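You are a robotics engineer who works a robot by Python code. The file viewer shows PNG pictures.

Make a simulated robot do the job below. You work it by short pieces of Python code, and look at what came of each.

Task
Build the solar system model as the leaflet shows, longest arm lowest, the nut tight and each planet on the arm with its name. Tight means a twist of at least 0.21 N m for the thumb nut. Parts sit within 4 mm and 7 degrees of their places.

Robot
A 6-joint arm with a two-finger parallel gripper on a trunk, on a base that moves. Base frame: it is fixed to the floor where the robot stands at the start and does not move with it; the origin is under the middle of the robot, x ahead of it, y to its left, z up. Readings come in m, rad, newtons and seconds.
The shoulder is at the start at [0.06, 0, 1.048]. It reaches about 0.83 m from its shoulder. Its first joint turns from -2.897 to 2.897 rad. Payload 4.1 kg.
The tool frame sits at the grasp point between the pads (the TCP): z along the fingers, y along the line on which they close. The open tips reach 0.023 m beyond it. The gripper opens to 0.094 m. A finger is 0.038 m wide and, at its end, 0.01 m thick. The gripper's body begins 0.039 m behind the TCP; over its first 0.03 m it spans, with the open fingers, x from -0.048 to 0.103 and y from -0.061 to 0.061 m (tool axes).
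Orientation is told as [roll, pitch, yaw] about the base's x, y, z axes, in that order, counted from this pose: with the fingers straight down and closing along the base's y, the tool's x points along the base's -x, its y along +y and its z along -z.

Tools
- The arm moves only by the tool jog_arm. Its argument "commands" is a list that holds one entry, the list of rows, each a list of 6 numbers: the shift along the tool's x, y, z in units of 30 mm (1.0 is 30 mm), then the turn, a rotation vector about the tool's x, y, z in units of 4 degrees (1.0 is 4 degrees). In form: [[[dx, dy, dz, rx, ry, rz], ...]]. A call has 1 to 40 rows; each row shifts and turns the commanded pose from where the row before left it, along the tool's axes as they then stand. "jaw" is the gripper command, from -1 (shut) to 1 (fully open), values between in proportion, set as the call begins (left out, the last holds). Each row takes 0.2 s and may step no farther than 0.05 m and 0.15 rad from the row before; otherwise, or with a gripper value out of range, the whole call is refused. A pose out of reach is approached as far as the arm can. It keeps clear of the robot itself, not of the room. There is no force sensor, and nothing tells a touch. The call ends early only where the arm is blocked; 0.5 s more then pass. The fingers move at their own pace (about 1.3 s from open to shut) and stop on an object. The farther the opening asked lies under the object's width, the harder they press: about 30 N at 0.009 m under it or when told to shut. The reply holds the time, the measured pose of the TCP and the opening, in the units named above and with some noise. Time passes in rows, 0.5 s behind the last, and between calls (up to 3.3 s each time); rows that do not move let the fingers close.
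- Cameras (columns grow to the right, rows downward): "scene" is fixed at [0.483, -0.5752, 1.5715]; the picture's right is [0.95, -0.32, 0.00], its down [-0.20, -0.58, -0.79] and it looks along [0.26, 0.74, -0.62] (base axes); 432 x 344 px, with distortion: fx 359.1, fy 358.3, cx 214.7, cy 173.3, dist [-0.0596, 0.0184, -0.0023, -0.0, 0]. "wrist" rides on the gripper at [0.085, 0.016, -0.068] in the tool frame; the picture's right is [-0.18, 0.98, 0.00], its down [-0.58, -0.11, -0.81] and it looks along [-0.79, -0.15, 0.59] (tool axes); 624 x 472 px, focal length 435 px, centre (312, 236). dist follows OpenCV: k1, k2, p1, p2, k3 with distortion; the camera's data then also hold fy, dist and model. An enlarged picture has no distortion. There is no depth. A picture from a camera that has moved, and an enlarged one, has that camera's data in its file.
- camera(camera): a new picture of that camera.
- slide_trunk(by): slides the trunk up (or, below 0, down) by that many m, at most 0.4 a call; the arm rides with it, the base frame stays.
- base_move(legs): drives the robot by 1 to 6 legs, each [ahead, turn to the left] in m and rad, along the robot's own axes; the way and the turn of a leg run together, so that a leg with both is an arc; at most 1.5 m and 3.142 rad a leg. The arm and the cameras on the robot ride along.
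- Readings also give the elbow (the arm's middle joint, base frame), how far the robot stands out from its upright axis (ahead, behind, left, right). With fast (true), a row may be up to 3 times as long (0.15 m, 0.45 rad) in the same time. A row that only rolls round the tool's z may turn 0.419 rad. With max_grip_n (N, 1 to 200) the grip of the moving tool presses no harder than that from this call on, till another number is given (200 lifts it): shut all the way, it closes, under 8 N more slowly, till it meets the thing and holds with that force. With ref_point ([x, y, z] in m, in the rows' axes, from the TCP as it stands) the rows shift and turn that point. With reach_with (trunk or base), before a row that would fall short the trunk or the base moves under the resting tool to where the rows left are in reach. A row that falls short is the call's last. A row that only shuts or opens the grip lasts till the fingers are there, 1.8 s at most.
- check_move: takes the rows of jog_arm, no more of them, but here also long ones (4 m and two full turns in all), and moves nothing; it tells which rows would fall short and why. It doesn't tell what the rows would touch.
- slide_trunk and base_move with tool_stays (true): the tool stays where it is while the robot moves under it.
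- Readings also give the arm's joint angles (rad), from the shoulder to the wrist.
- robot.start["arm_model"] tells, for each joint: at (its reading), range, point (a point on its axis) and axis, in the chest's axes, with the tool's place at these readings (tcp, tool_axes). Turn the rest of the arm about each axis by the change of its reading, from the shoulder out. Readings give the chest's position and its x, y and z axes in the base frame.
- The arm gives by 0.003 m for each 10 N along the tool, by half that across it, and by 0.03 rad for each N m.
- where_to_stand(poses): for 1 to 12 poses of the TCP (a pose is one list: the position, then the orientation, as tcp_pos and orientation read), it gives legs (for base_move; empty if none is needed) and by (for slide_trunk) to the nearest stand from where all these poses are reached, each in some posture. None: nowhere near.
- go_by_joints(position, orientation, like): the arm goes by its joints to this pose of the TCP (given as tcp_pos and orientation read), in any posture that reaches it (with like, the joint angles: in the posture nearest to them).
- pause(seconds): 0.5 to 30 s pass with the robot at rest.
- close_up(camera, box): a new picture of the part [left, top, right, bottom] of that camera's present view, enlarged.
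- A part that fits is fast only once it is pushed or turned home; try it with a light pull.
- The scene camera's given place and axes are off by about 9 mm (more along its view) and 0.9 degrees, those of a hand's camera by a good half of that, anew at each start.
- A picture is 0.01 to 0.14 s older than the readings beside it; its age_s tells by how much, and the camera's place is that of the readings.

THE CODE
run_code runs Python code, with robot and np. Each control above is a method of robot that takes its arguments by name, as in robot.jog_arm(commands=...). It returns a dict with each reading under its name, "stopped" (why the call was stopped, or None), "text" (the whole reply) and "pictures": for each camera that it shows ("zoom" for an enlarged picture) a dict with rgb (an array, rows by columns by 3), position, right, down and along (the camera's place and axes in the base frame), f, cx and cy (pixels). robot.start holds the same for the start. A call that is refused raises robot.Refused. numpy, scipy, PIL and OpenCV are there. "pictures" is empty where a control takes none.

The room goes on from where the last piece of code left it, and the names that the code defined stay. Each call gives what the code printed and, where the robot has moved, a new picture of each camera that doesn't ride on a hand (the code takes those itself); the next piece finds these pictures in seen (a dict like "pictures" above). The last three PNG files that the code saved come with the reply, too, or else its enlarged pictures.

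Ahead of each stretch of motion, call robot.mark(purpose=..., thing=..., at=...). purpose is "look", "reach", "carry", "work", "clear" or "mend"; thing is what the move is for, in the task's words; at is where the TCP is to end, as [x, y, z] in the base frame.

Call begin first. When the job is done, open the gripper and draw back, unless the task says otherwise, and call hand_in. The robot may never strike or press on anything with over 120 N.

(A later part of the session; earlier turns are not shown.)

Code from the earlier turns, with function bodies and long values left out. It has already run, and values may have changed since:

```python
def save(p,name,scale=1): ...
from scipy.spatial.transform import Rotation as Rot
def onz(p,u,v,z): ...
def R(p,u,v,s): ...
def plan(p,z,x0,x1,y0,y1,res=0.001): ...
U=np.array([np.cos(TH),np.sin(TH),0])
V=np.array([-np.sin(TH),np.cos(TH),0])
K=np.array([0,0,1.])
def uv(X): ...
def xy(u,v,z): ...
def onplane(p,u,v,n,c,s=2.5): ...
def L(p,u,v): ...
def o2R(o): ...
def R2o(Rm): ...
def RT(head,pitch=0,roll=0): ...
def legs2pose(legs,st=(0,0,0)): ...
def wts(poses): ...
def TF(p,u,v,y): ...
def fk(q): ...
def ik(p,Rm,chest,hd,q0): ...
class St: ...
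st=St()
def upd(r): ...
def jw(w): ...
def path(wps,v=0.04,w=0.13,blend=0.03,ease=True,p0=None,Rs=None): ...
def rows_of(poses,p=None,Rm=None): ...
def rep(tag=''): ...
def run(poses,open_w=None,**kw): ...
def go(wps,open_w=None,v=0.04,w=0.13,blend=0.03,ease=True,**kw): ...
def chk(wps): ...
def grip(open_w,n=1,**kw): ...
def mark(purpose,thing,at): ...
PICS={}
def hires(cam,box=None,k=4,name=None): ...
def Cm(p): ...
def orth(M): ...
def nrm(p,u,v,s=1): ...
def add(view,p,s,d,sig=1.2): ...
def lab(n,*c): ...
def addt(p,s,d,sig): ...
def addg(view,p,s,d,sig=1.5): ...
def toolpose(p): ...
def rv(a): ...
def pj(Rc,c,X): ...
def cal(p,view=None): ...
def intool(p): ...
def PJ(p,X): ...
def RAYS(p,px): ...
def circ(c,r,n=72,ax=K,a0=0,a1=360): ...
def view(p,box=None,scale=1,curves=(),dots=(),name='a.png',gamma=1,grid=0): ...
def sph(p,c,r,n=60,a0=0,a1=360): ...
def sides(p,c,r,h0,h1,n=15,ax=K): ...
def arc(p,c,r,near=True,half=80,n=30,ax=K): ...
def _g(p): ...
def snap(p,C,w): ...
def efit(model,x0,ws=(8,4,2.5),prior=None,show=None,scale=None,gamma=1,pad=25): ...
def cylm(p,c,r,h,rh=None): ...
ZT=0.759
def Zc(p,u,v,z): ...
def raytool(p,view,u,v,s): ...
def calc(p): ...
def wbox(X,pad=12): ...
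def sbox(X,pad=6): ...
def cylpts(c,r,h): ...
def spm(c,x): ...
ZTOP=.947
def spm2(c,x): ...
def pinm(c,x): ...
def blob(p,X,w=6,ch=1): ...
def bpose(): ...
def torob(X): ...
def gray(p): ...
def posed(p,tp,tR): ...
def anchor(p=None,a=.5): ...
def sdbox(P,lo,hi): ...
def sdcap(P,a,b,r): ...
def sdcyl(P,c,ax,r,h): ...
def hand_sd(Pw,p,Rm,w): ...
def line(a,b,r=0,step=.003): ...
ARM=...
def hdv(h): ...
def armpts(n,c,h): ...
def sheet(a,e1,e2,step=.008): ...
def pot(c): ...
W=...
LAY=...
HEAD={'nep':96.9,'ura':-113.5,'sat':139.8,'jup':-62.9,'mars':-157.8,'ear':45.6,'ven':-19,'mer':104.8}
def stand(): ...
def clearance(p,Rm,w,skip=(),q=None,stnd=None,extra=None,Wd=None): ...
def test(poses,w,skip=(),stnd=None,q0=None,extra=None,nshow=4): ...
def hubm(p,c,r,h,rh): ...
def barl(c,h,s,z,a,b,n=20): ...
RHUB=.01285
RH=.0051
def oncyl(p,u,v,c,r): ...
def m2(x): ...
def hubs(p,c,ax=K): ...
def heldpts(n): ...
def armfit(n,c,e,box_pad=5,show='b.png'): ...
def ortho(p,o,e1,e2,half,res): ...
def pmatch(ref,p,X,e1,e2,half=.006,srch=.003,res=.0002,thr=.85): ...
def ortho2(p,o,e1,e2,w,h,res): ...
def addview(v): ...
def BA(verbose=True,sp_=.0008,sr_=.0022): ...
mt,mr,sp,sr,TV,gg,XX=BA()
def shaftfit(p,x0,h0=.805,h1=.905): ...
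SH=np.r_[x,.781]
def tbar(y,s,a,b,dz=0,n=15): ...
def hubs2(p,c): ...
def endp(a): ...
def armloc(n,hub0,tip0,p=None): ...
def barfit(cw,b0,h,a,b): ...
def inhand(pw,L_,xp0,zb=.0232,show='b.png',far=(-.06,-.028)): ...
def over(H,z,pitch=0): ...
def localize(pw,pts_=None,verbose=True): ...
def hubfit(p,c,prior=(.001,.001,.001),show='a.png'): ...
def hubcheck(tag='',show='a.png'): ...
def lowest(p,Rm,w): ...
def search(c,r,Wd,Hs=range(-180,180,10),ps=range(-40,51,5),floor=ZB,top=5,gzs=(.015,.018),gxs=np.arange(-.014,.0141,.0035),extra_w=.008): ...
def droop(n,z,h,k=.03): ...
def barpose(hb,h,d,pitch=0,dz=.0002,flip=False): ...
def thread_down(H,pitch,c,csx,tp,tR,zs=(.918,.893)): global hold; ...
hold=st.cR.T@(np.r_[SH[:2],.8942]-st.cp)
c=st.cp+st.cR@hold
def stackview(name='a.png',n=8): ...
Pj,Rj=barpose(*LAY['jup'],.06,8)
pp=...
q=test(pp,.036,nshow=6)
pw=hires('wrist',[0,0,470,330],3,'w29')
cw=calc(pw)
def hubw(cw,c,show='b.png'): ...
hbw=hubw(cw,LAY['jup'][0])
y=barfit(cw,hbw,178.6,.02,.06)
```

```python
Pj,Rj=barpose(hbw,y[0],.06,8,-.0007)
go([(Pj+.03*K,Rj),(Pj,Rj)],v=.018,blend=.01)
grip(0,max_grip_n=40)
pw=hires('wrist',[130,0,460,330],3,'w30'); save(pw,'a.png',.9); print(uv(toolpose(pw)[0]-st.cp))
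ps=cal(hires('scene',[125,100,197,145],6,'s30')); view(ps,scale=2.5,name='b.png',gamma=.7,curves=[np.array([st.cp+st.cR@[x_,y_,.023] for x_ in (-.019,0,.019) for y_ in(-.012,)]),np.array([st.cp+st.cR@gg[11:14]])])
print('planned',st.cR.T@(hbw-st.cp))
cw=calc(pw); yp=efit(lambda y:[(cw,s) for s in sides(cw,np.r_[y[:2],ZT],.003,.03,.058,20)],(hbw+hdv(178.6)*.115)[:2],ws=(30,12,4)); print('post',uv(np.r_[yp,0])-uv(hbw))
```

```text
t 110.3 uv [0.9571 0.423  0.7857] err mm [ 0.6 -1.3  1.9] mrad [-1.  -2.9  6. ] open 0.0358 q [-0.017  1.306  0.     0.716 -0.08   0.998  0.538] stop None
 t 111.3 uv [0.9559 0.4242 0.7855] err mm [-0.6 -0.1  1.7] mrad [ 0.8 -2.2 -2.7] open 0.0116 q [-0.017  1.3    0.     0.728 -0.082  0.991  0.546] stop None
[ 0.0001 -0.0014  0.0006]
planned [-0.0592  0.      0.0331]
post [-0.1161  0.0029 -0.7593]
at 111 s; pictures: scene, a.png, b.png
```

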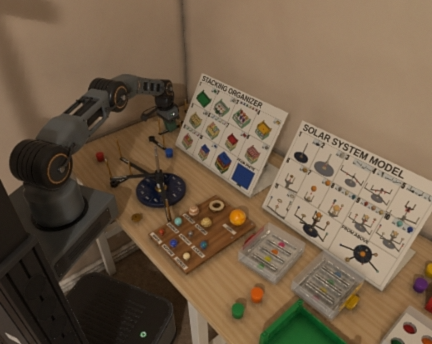

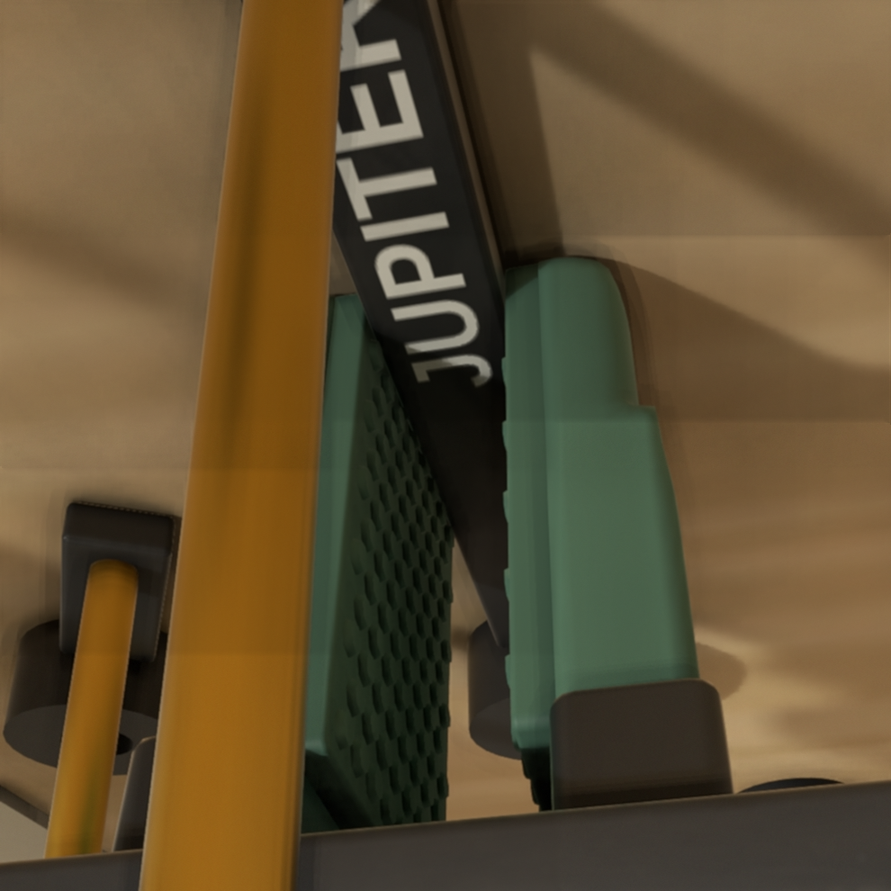

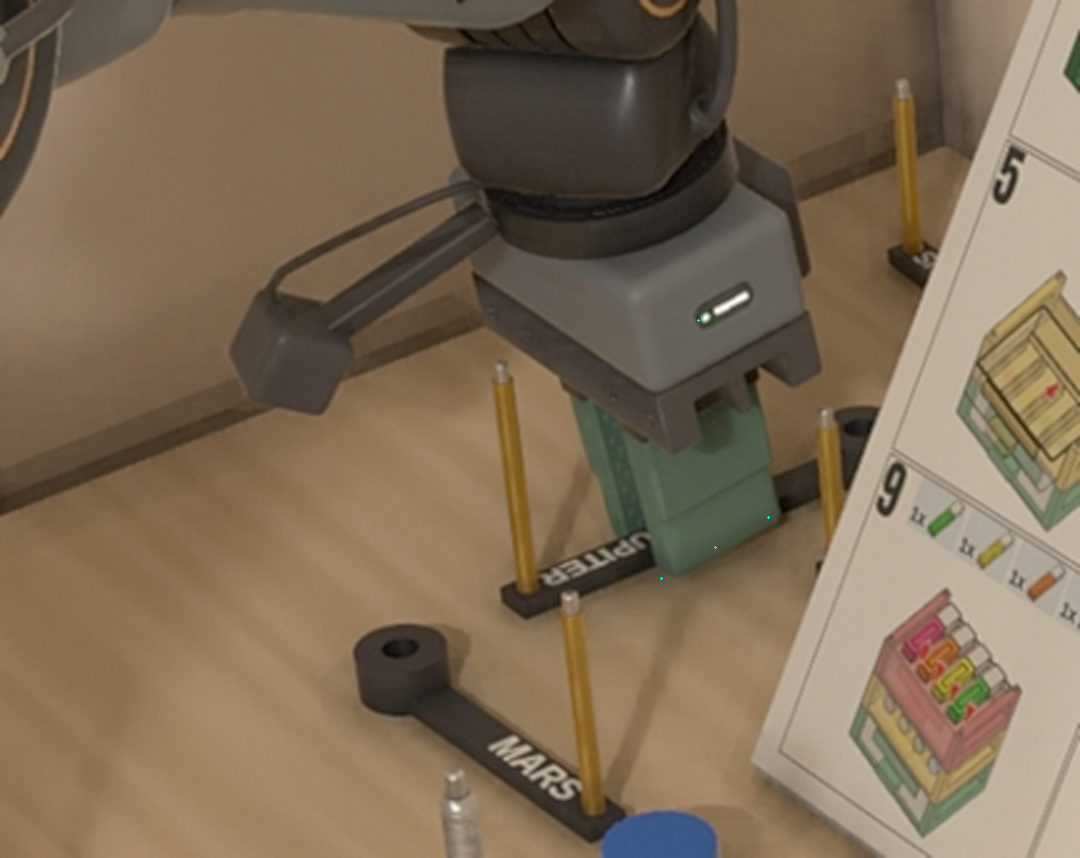

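```python
hold=np.array([-.058,0,.0333]); W['jup']=armpts('jup',st.cp+st.cR@hold,178.6); ex=heldpts('jup'); anchor(pw,.5)
Hj=HEAD['jup']+180; Pp,Rp=over(Hj,ZTOP+.007,8)
pp=path([(st.cp+.07*K-.006*U+.003*V,st.cR),(xy(.86,.33,.95),RT(25,8)),(xy(.785,.14,.995),RT(88,8)),(Pp+.006*K+.02*U,RT(112,8)),(Pp,Rp)],blend=.02,w=.14)
q=test(pp[1:],.012,skip=('jup',),extra=ex,nshow=5)
test([over(Hj,z,8) for z in np.linspace(.955,.843,6)],.034,skip=('jup',),q0=q,nshow=5)
mark('carry','Jupiter arm',over(Hj,.843,8)[0]); run(pp)
def lookover(n,Rp,name):
    pw=hires('wrist',[0,0,624,300],2,name); save(pw,'b.png'); tp,tR=localize(pw); c=tp+tR@hold; print('hub by hand',uv(c-SH)*1e3); L_,H_=ARM[n]; e=tR@Rp.T@hdv(HEAD[n]); k_=tR@Rp.T@K
    csx=cal(hires('scene',sbox([c+.03*K,c-.06*K,c+e*L_,c+e*L_+H_*K],8),6))
    view(csx,scale=2.,curves=[circ(c+.014*K,RHUB,24),circ(c,RHUB,24),line(c+e*L_,c+e*L_+H_*k_,0,.01)[:,:3]],gamma=.7); return c,csx,tp,tR
LO=lookover('jup',Rp,'w31')
```

```text
n 18 ikerr 0.0000 qend [ 0.71  0.16  0.    2.06  0.12  1.01 -2.36] min|q6| 0.86 q4 0.81..2.06 maxstep 0.21 [(7.4, 'shaft', 'held', 17), (32.3, 'mer', 'finger', 0), (32.7, 'nut', 'plate', 0), (53.8, 'mars', 'held', 0), (57.5, 'leaflet', 'housing', 1)]
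n 6 ikerr 0.0000 qend [ 0.71  0.4   0.    2.14  0.16  0.7  -2.42] min|q6| 0.70 q4 2.06..2.14 maxstep 0.07 [(16.1, 'shaft', 'box', 4), (30.1, 'ura', 'finger', 5), (30.5, 'sat', 'finger', 5), (32.7, 'nut', 'plate', 0), (45.7, 'nep', 'finger', 5)]
 t 115.6 uv [0.728  0.064  0.9787] err mm [ 2.6  0.9 -0.2] mrad [-2.9  4.3  3. ] open 0.0116 q [ 0.709  0.169  0.     2.053  0.122  1.019 -2.365] stop None
localize n 4 med 0.53 vs commanded [ 2.5325  1.3048 -0.6272] [-0.36    1.8375  1.7863]
hub by hand [  2.3882   1.2633 172.4451]
at 116 s; pictures: scene, b.png, a.png
```

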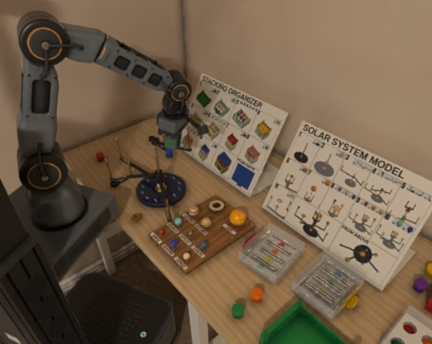

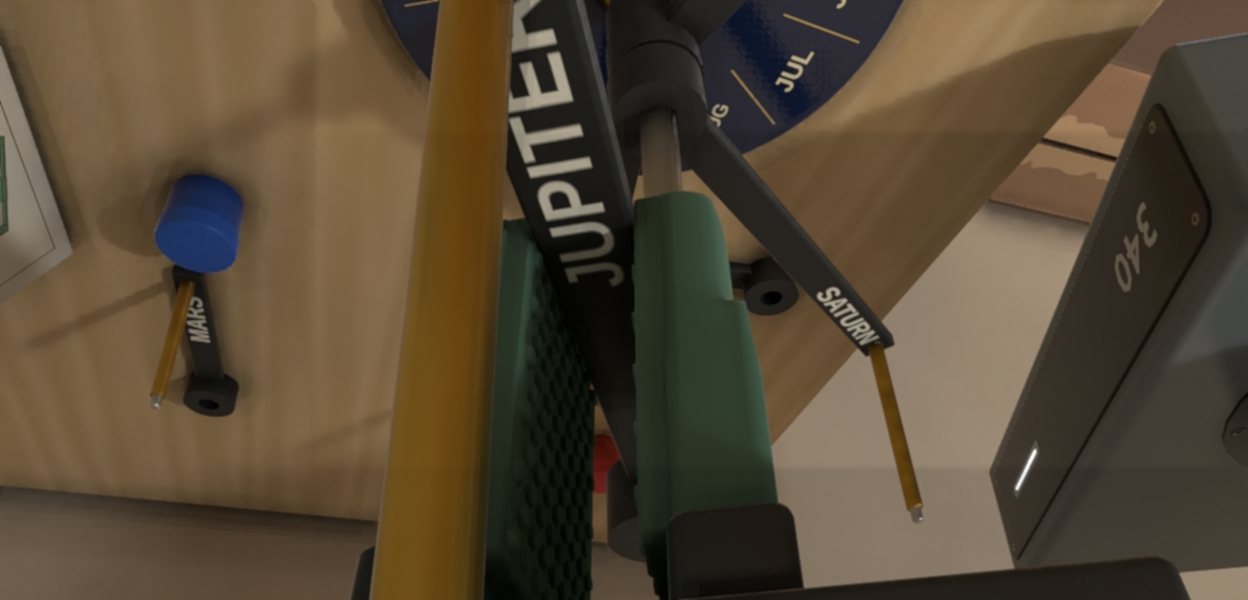

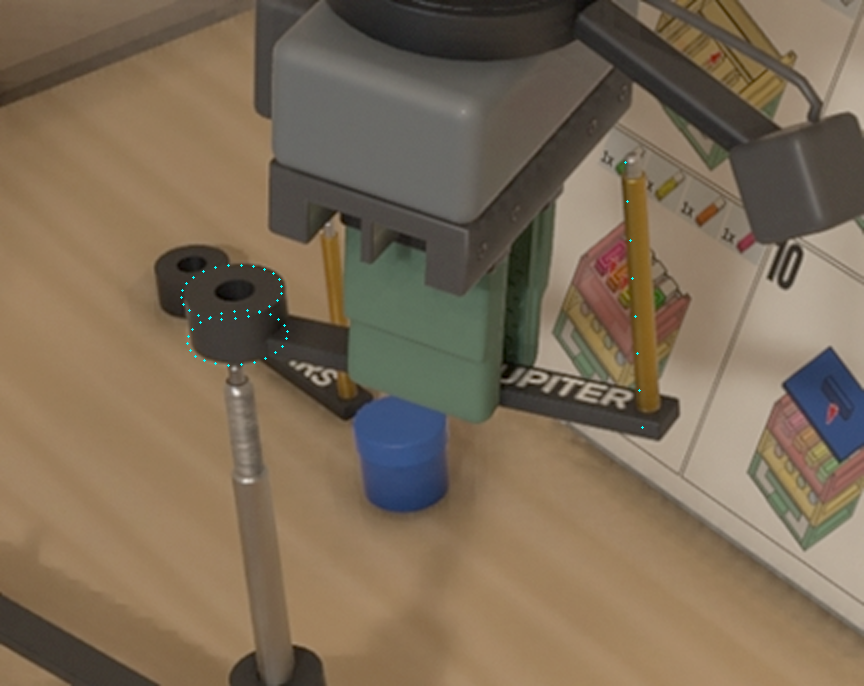

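```python
c,csx,tp,tR=LO; cw=posed(PICS['w31'],tp,tR); ey=tR[:,1]
s=efit(lambda x:[(cw,s) for s in sides(cw,SH+x[0]*ey,.00498,.068,.088,14)],[0.],ws=(6,3,2)); print('shaft seen off by (tool y)',s*1e3)
tp=tp-s[0]*ey; c=tp+tR@hold; ARM['jup']=(.1165,.077)
thread_down(Hj,8,c,csx,tp,tR)
```

```text
shaft seen off by (tool y) [0.5479]
hub by scene [  3.3128   1.2997 172.4282] shaft -0.0785056465551389
 t 117.0 uv [0.7236 0.0622 0.945 ] err mm [-1.4 -1.2  2.1] mrad [-2.4 -2.8  3.3] open 0.0116 q [ 0.712  0.222  0.     2.105  0.127  0.909 -2.381] stop None
hub by scene [ -0.1262  -0.0431 136.6593] lateral -0.009262482422072511
 t 118.3 uv [0.7242 0.0618 0.9183] err mm [-0.8 -1.5  0.4] mrad [-1.1 -1.2  1.3] open 0.0116 q [ 0.714  0.276  0.     2.126  0.138  0.834 -2.395] stop None
shaft moved -0.05
at 118 s; pictures: scene, b.png, a.png
```

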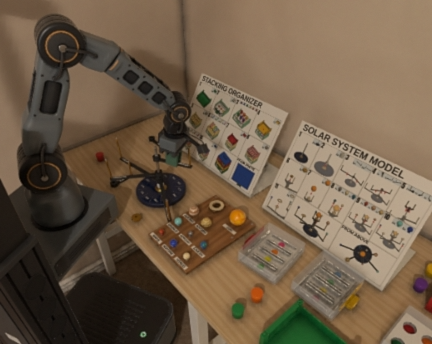

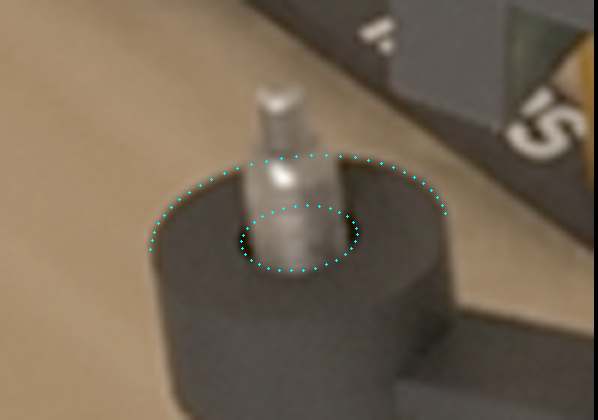

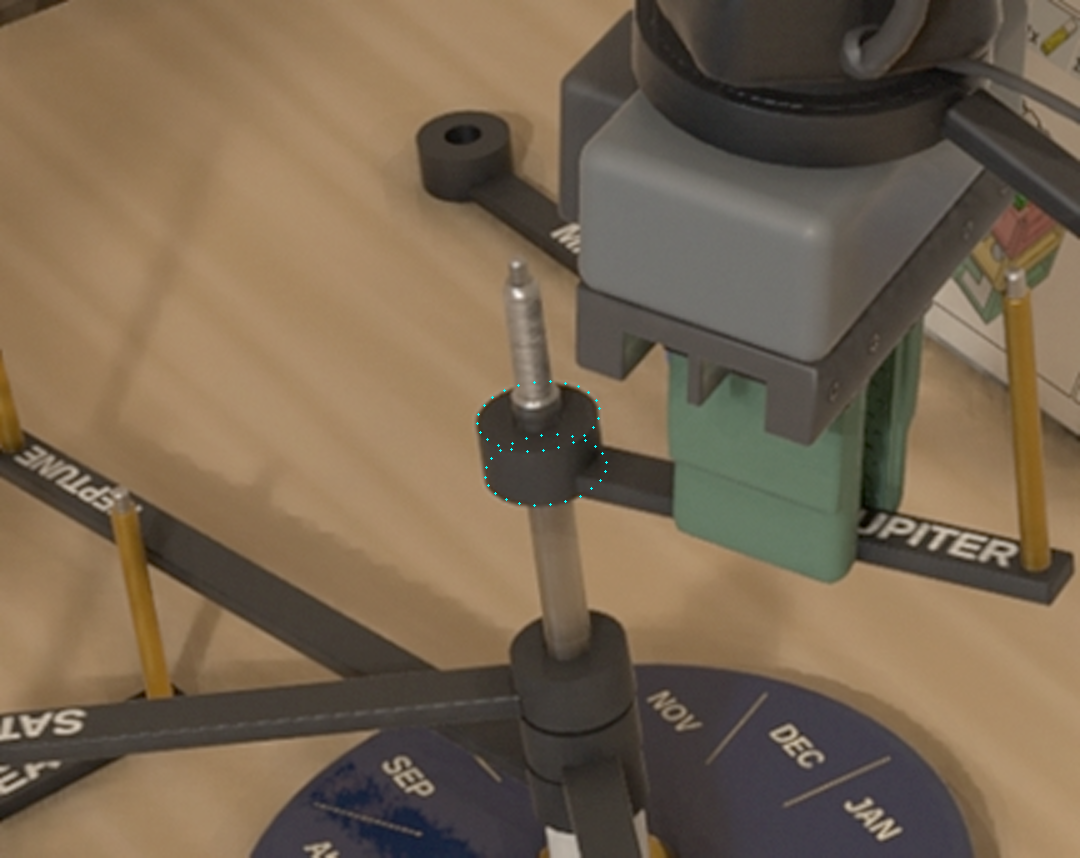

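```python
c=st.cp+st.cR@hold
go([(st.cp+(.8432-c[2])*K,st.cR)],v=.014)
p=stackview(n=4)
W['jup']=droop('jup',.844,HEAD['jup']); LAY['mars']=(xy(.8527,.4112,ZT),-89.6); W['mars']=armpts('mars',*LAY['mars'])
Pm,Rm_=barpose(*LAY['mars'],.057,0)
pp=path([(st.cp+.05*K,st.cR),(st.cp+.105*K+.012*U-.003*V,st.cR),(xy(.81,.20,.945),RT(103,3)),(Pm+.105*K-.01*V,Rm_),(Pm+.06*K,Rm_)],blend=.012,w=.14)
q=test(pp,.036,nshow=6); test(path([(Pm,Rm_)],p0=Pm+.06*K,Rs=Rm_,v=.015),.036,q0=q,nshow=6)
```

```text
t 119.8 uv [0.7226 0.0627 0.8714] err mm [-2.4 -0.6  3.3] mrad [-1.6 -3.4 -3.9] open 0.0116 q [ 0.716  0.391  0.     2.147  0.162  0.702 -2.428] stop None
n 14 ikerr 0.0000 qend [ 0.03  0.82  0.    1.48  0.    0.84 -1.15] min|q6| 0.75 q4 1.48..2.14 maxstep 0.16 [(15.7, 'shaft', 'box', 0), (19.0, 'jup', 'finger', 0), (19.1, 'mars', 'finger', 12), (32.6, 'nut', 'plate', 0), (39.5, 'sat', 'finger', 0), (48.5, 'ura', 'finger', 0)]
n 6 ikerr 0.0000 qend [ 0.03  0.94  0.    1.46  0.    0.74 -1.15] min|q6| 0.74 q4 1.46..1.48 maxstep 0.03 [(4.0, 'mars', 'housing', 4), (26.3, 'leaflet', 'finger', 5), (32.6, 'nut', 'plate', 0), (46.7, 'blue', 'finger', 3), (73.5, 'mer', 'housing', 5), (85.1, 'sat', 'plate', 0)]
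at 120 s; pictures: scene, a.png
```

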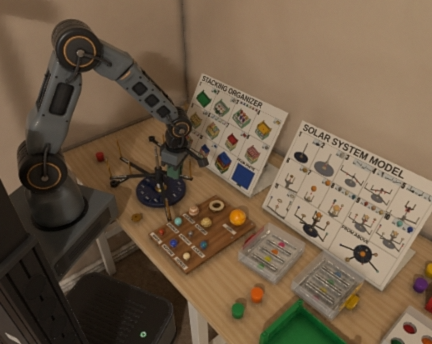

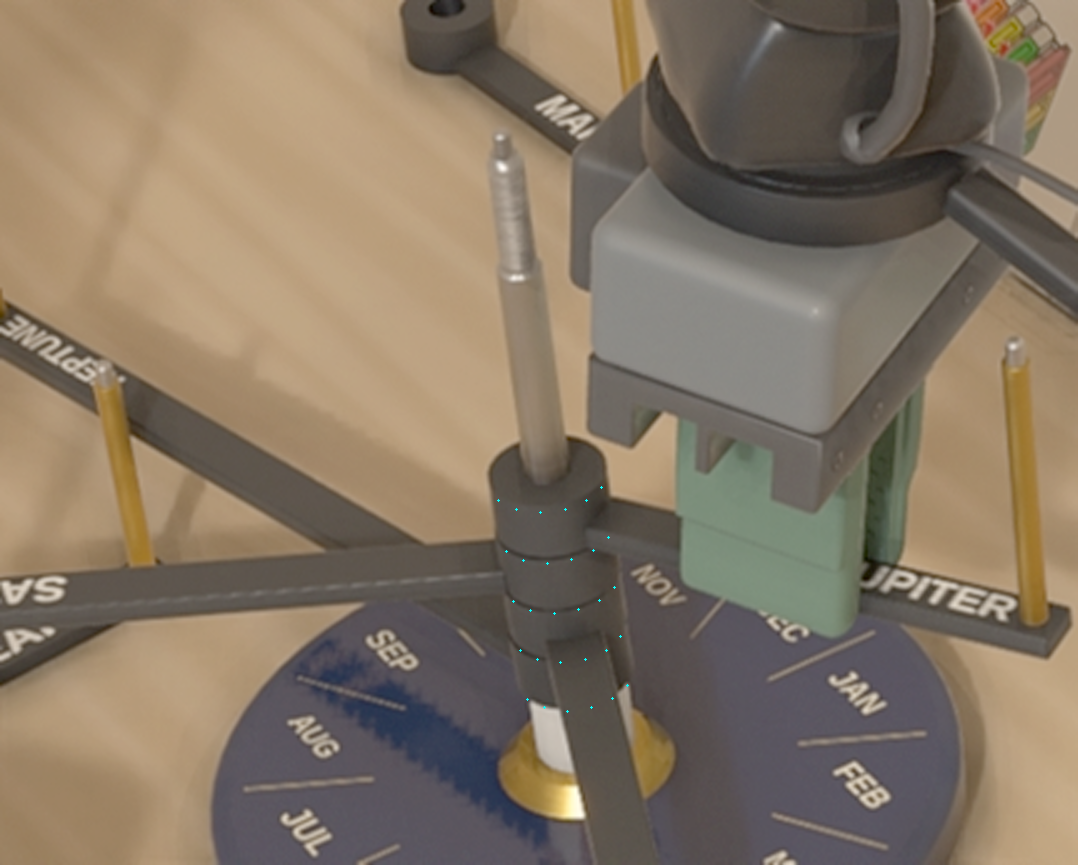

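```python
go([(st.cp-.001*K,st.cR)])
mark('clear','Jupiter arm',st.cp+.1*K)
grip(.034)
pp=path([(st.cp+.05*K,st.cR),(st.cp+.105*K+.012*U-.003*V,st.cR),(xy(.81,.20,.945),RT(103,3)),(Pm+.105*K-.01*V,Rm_),(Pm+.06*K,Rm_)],blend=.012,w=.14)
mark('reach','Mars arm',Pm); run(pp,open_w=.036)
pw=hires('wrist',[130,0,470,330],3,'w32'); anchor(pw,.6); cw=calc(pw); save(pw,'a.png',.8)
hbw=hubw(cw,LAY['mars'][0]); y=barfit(cw,hbw,-89.6,.02,.05); print('hub',uv(hbw),uv(LAY['mars'][0]),y)
p=stackview('c.png',n=4)
```

```text
t 120.2 uv [0.7246 0.0624 0.8708] err mm [-0.3 -0.9  3.7] mrad [-1.6 -3.4  1.1] open 0.0116 q [ 0.714  0.394  0.     2.145  0.161  0.7   -2.426] stop None
 t 121.2 uv [0.7252 0.063  0.8692] err mm [ 0.3 -0.3  2.1] mrad [-1.7 -2.  -0.7] open 0.0339 q [ 0.714  0.396  0.     2.145  0.161  0.696 -2.426] stop None
 t 124.5 uv [0.8537 0.3542 0.8443] err mm [0.6 0.  2.1] mrad [ 2.9 -4.2 -0.7] open 0.0359 q [ 0.033  0.81   0.     1.487 -0.002  0.843 -1.15 ] stop None
hub [0.8515 0.4121 0.7589] [0.8527 0.4112 0.759 ] [-89.7294   0.       0.0062]
at 124 s; pictures: scene, a.png, b.png, c.png
```

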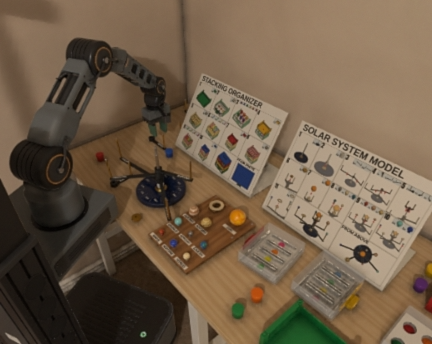

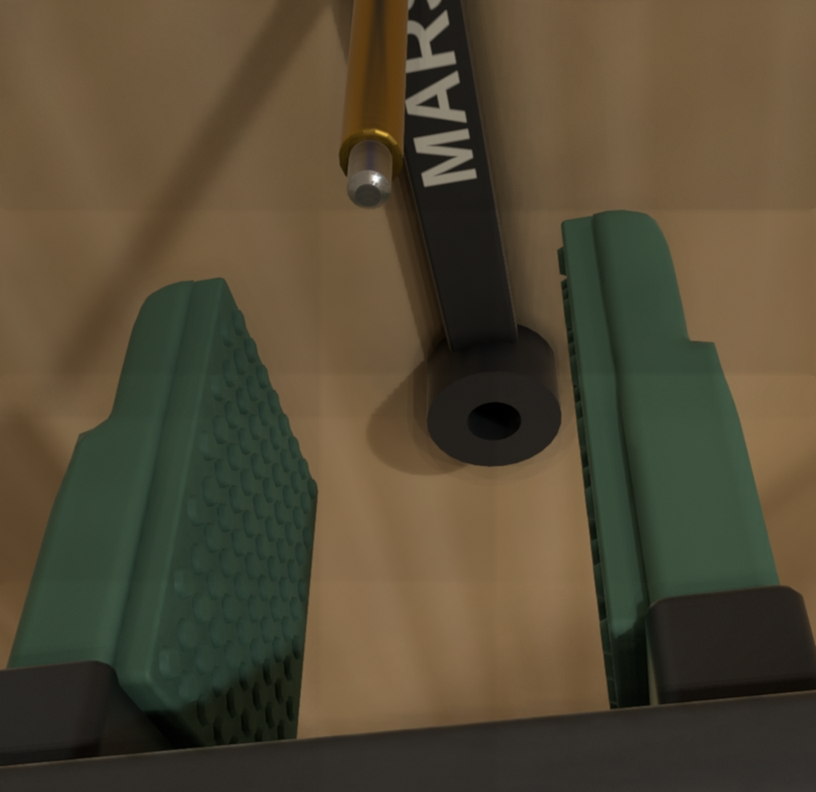

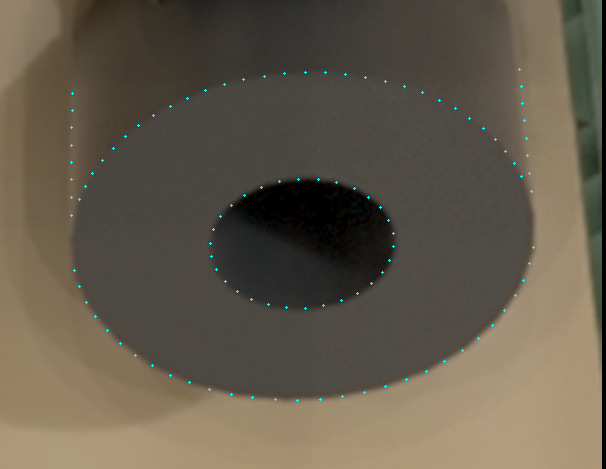

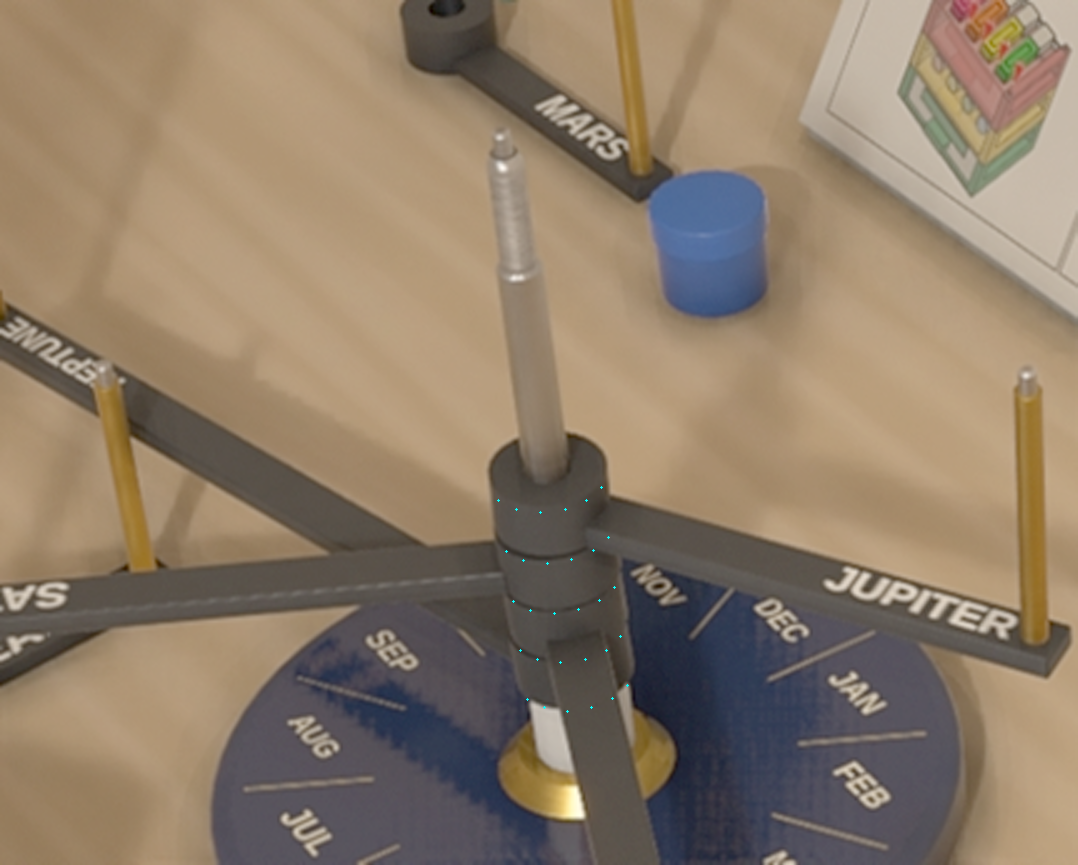

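```python
tip=onz(cw,369/.8,196/.8,hbw[2]+.0727); print('post from hub',uv(tip-hbw)); LM=np.linalg.norm((tip-hbw)[:2])
Pm,Rm_=barpose(hbw,y[0],LM-.0342,0,-.0002); print(LM-.0342)
go([(Pm+.03*K,Rm_),(Pm,Rm_)],v=.016,blend=.01)
grip(0,max_grip_n=40)
pw=hires('wrist',[130,0,460,330],3,'w33'); save(pw,'a.png',.9); print(uv(toolpose(pw)[0]-st.cp))
ps=cal(hires('scene',[125,115,197,165],6,'s33')); view(ps,scale=2.5,name='b.png',gamma=.7)
hold=inhand(pw,LM,.034,show='c.png',far=(-.04,-.028)); print(hold,'planned',st.cR.T@(hbw-st.cp))
```

```text
post from hub [ 0.0004 -0.0904  0.0727]
0.05620139787856775
 t 125.9 uv [0.8512 0.354  0.7822] err mm [-0.6 -1.9  0.5] mrad [ 0.6 -4.1  3.5] open 0.0358 q [ 0.03   0.932  0.     1.473 -0.002  0.733 -1.148] stop None
 t 126.9 uv [0.851  0.354  0.7821] err mm [-0.8 -1.9  0.4] mrad [-0.1 -2.2  3.5] open 0.0116 q [ 0.03   0.932  0.     1.473 -0.002  0.735 -1.148] stop None
[-0.0013  0.0008  0.0008]
post [0.0346 0.0006 0.003 ] bar [ 0.     -0.0001  0.0061  0.0063]
[-0.0558  0.      0.0232] planned [-0.0562  0.      0.0228]
at 127 s; pictures: scene, a.png, b.png, c.png
```

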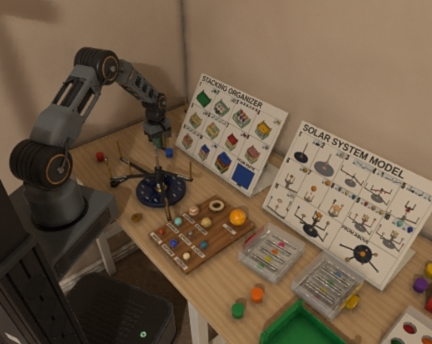

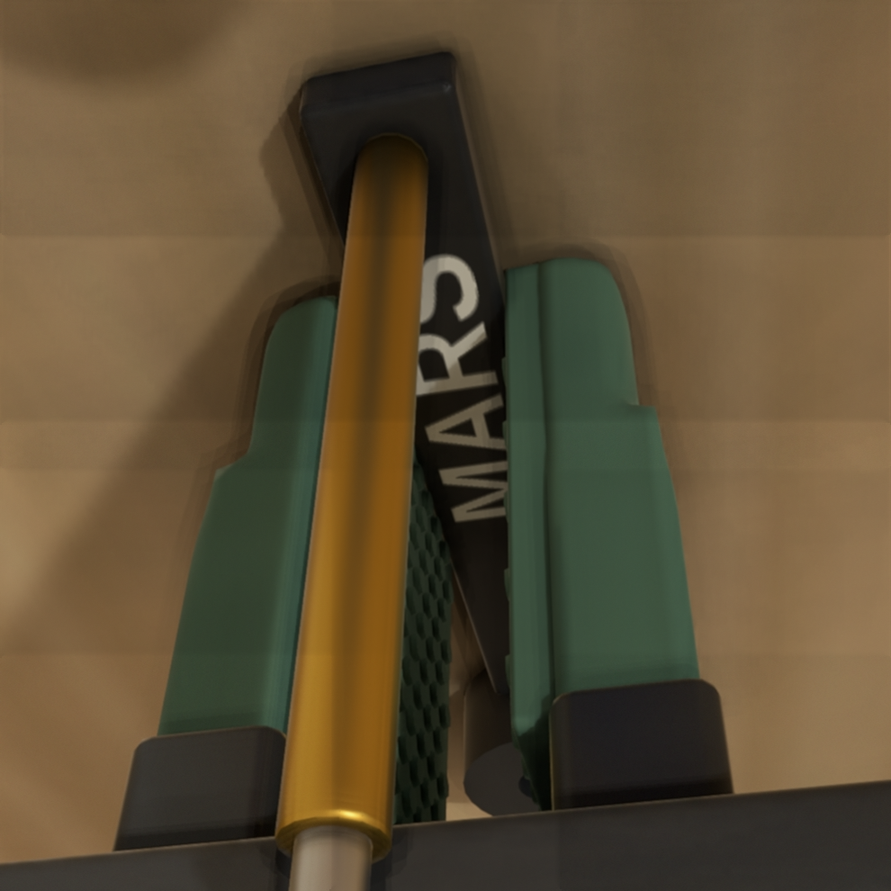

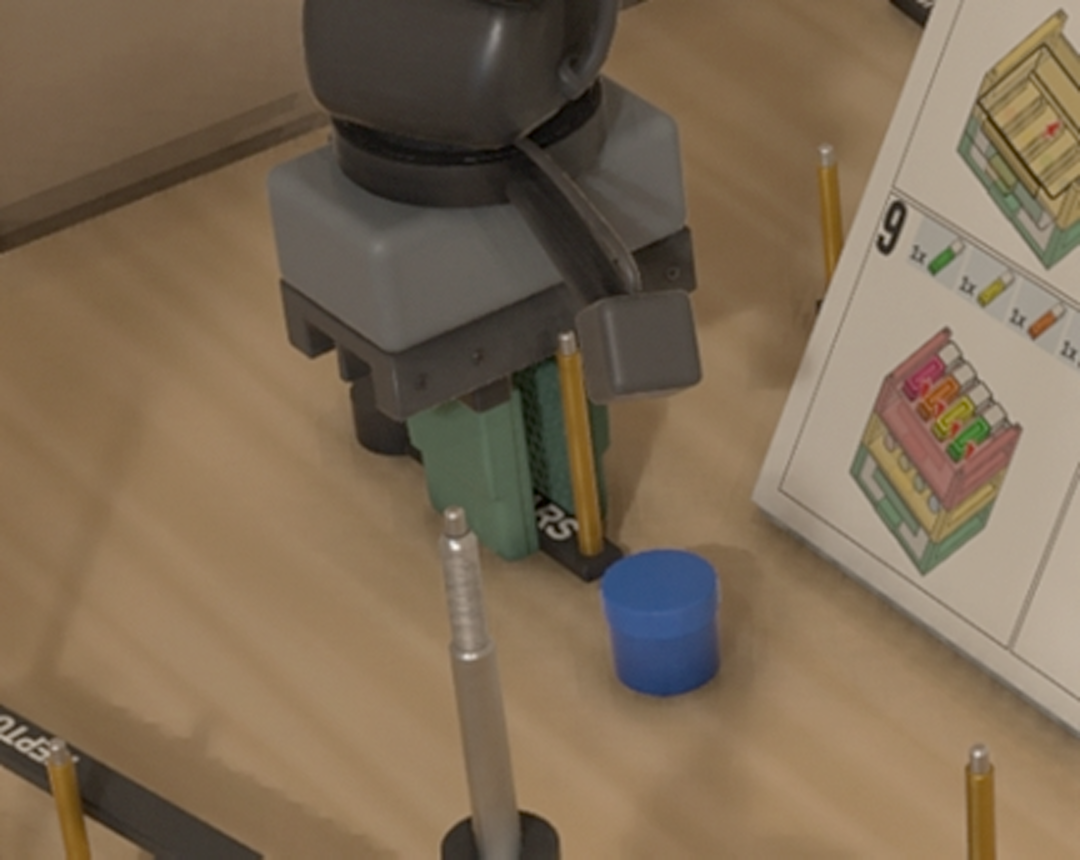

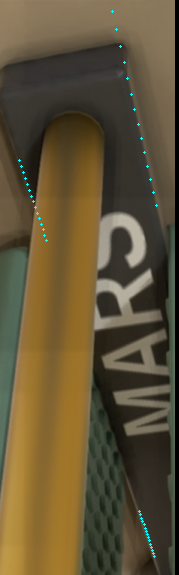

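```python
hold=np.array([-.056,0,.0232]); ARM['mars']=(.0905,.0727); W['mars']=armpts('mars',st.cp+st.cR@hold,-89.7); ex=heldpts('mars'); anchor(pw,.5)
Hm=HEAD['mars']+180; Pp,Rp=over(Hm,ZTOP+.007)
pp=path([(st.cp+.07*K-.004*U,st.cR),(xy(.75,.24,.97),RT(60)),(Pp+.009*K+.04*V+.02*U,RT(30)),(Pp,Rp)],blend=.02,w=.14)
q=test(pp[1:],.012,skip=('mars',),extra=ex,nshow=5)
dn=[over(Hm,z) for z in np.linspace(.955,.858,6)]; test(dn,.034,skip=('mars',),q0=q,nshow=5); t_=chk(pp+dn); print(t_)
if 'every' in t_:
    mark('carry','Mars arm',over(Hm,.86)[0]); run(pp); LO=lookover('mars',Rp,'w34')
```

```text
n 13 ikerr 0.0000 qend [ 0.59 -0.14  0.    2.4   0.    0.87 -0.52] min|q6| 0.82 q4 1.50..2.40 maxstep 0.12 [(7.5, 'shaft', 'held', 12), (32.7, 'nut', 'plate', 0), (41.5, 'blue', 'held', 0), (60.4, 'leaflet', 'finger', 0), (85.4, 'sat', 'plate', 0)]
n 6 ikerr 0.0000 qend [ 0.59  0.13  0.    2.49 -0.    0.52 -0.52] min|q6| 0.52 q4 2.40..2.49 maxstep 0.07 [(3.7, 'shaft', 'box', 5), (26.9, 'jup', 'finger', 5), (27.7, 'sat', 'finger', 5), (32.7, 'nut', 'plate', 0), (38.6, 'ura', 'finger', 5)]
every row is in reach
 t 130.2 uv [0.6431 0.0961 0.979 ] err mm [-2.2 -1.1  1.8] mrad [-6.3  3.6 -2.4] open 0.0116 q [ 0.602 -0.145  0.     2.405 -0.005  0.885 -0.522] stop None
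localize n 13 med 0.4 vs commanded [-1.0799 -1.4566  1.0488] [-4.4762  3.4983 -3.8721]
hub by hand [ -1.1139  -1.7229 173.7337]
at 130 s; pictures: scene, b.png, a.png
```

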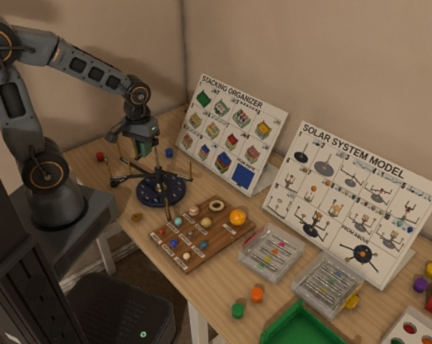

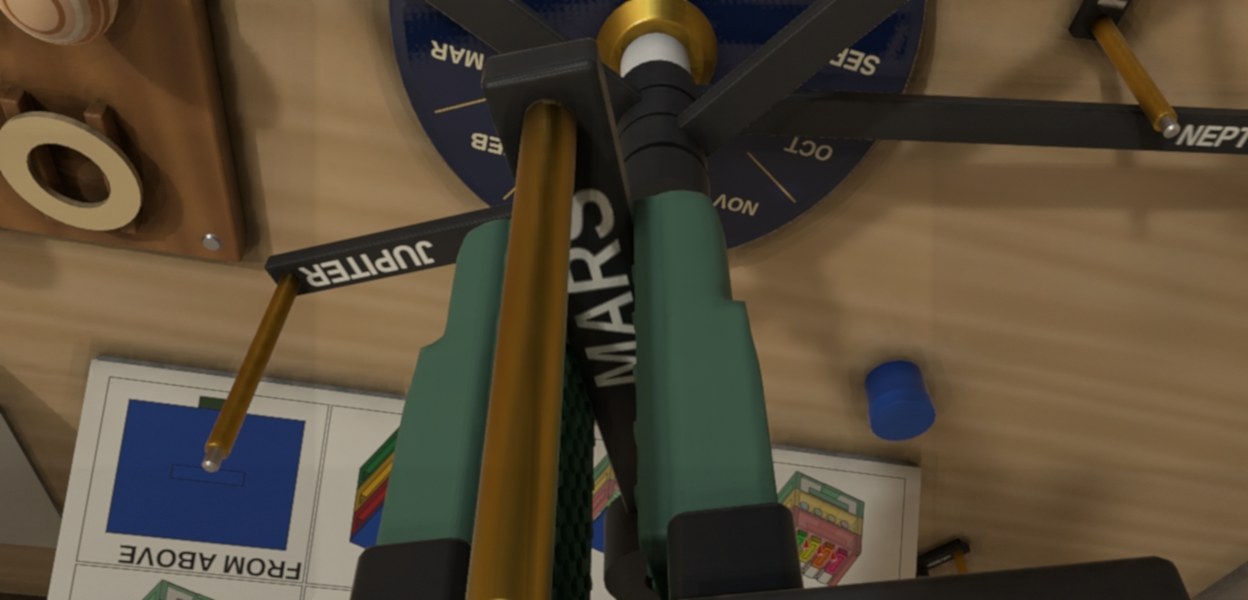

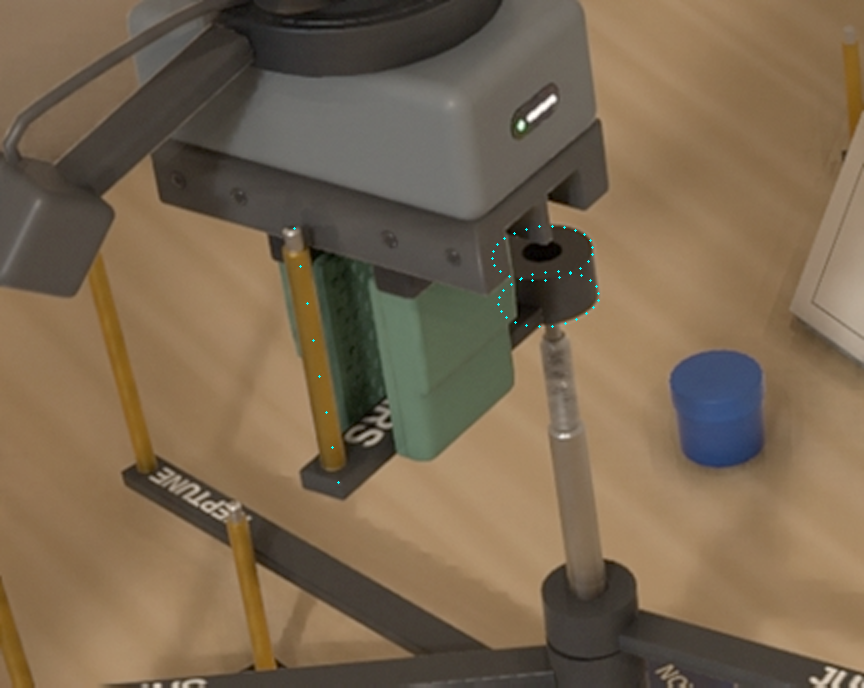

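```python
hubfit_full=hubfit
def hubfit(p,c,prior=(.001,.001,.001),show='a.png'):
    return efit(lambda x:[(p,arc(p,x+.014*K,RHUB,False,85,30)[:10]),(p,circ(x+.014*K,.005,24)),(p,arc(p,x,RHUB,True,60,20)[6:]),(p,sides(p,x+.014*K,RHUB,-.011,-.002,8)[1])],c,ws=(5,3,2),prior=prior,show=show,gamma=.6)
thread_down(Hm,0,*LO)
```

```text
hub by scene [ -1.2005  -1.4301 174.0821] shaft -0.061120940032085874
 t 131.4 uv [0.6442 0.0979 0.9407] err mm [-1.2  1.  -0.2] mrad [ 2.8 -0.   5.6] open 0.0116 q [ 0.6   -0.051  0.     2.452  0.003  0.74  -0.536] stop None
hub by scene [  0.0503   0.0596 137.0896] lateral 0.07488325622625841
 t 132.7 uv [0.6467 0.0969 0.9221] err mm [ 1.4 -0.1  6.2] mrad [ 12.  -10.7   2.6] open 0.0116 q [ 0.6    0.002  0.     2.471  0.016  0.654 -0.545] stop None
shaft moved -0.08
at 133 s; pictures: scene, b.png, a.png
```

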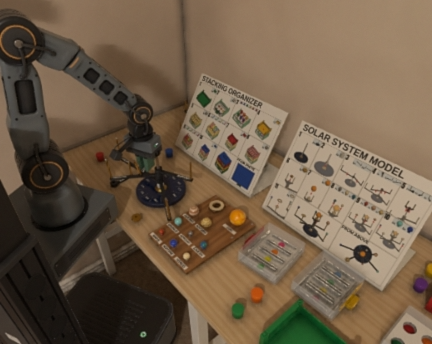

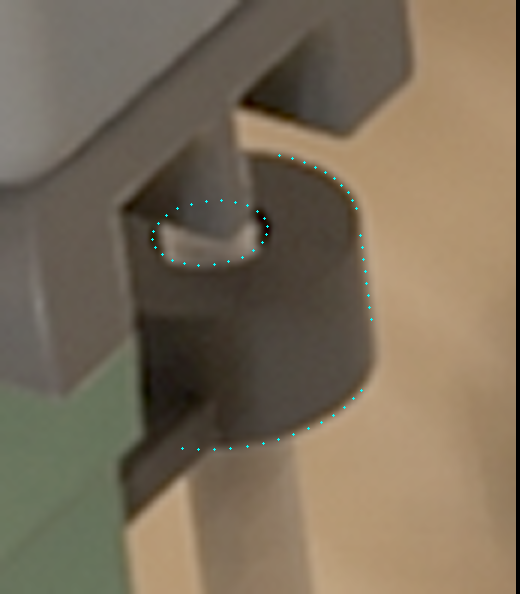

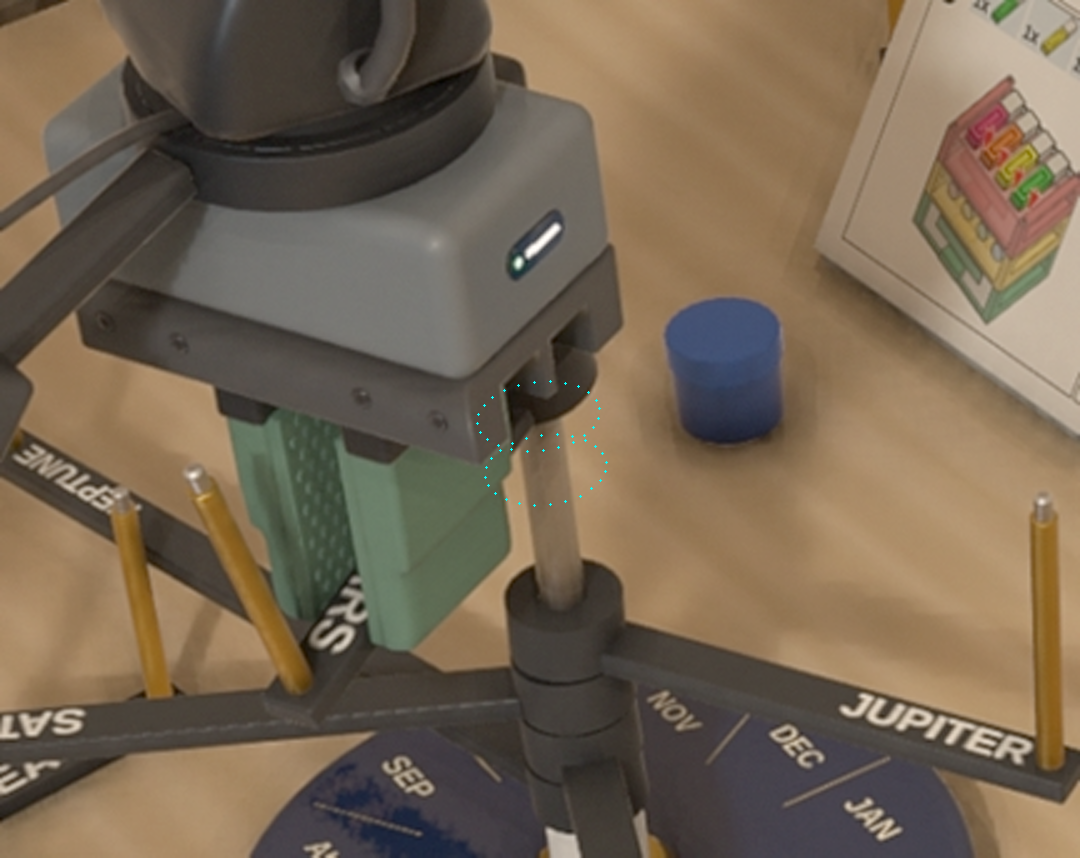

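```python
pw=hires('wrist',[130,0,460,330],3,'w35'); save(pw,'a.png',1)
ps=cal(hires('scene',[115,135,175,185],6,'s35')); view(ps,scale=2.5,name='b.png',gamma=.6)
print(uv(toolpose(pw)[0]-st.cp),Rot.from_matrix(toolpose(pw)[1]@st.cR.T).as_rotvec())
```

```text
[0.0018 0.0024 0.0047] [ 0.0138 -0.0116  0.005 ]
at 133 s; pictures: a.png, b.png
```

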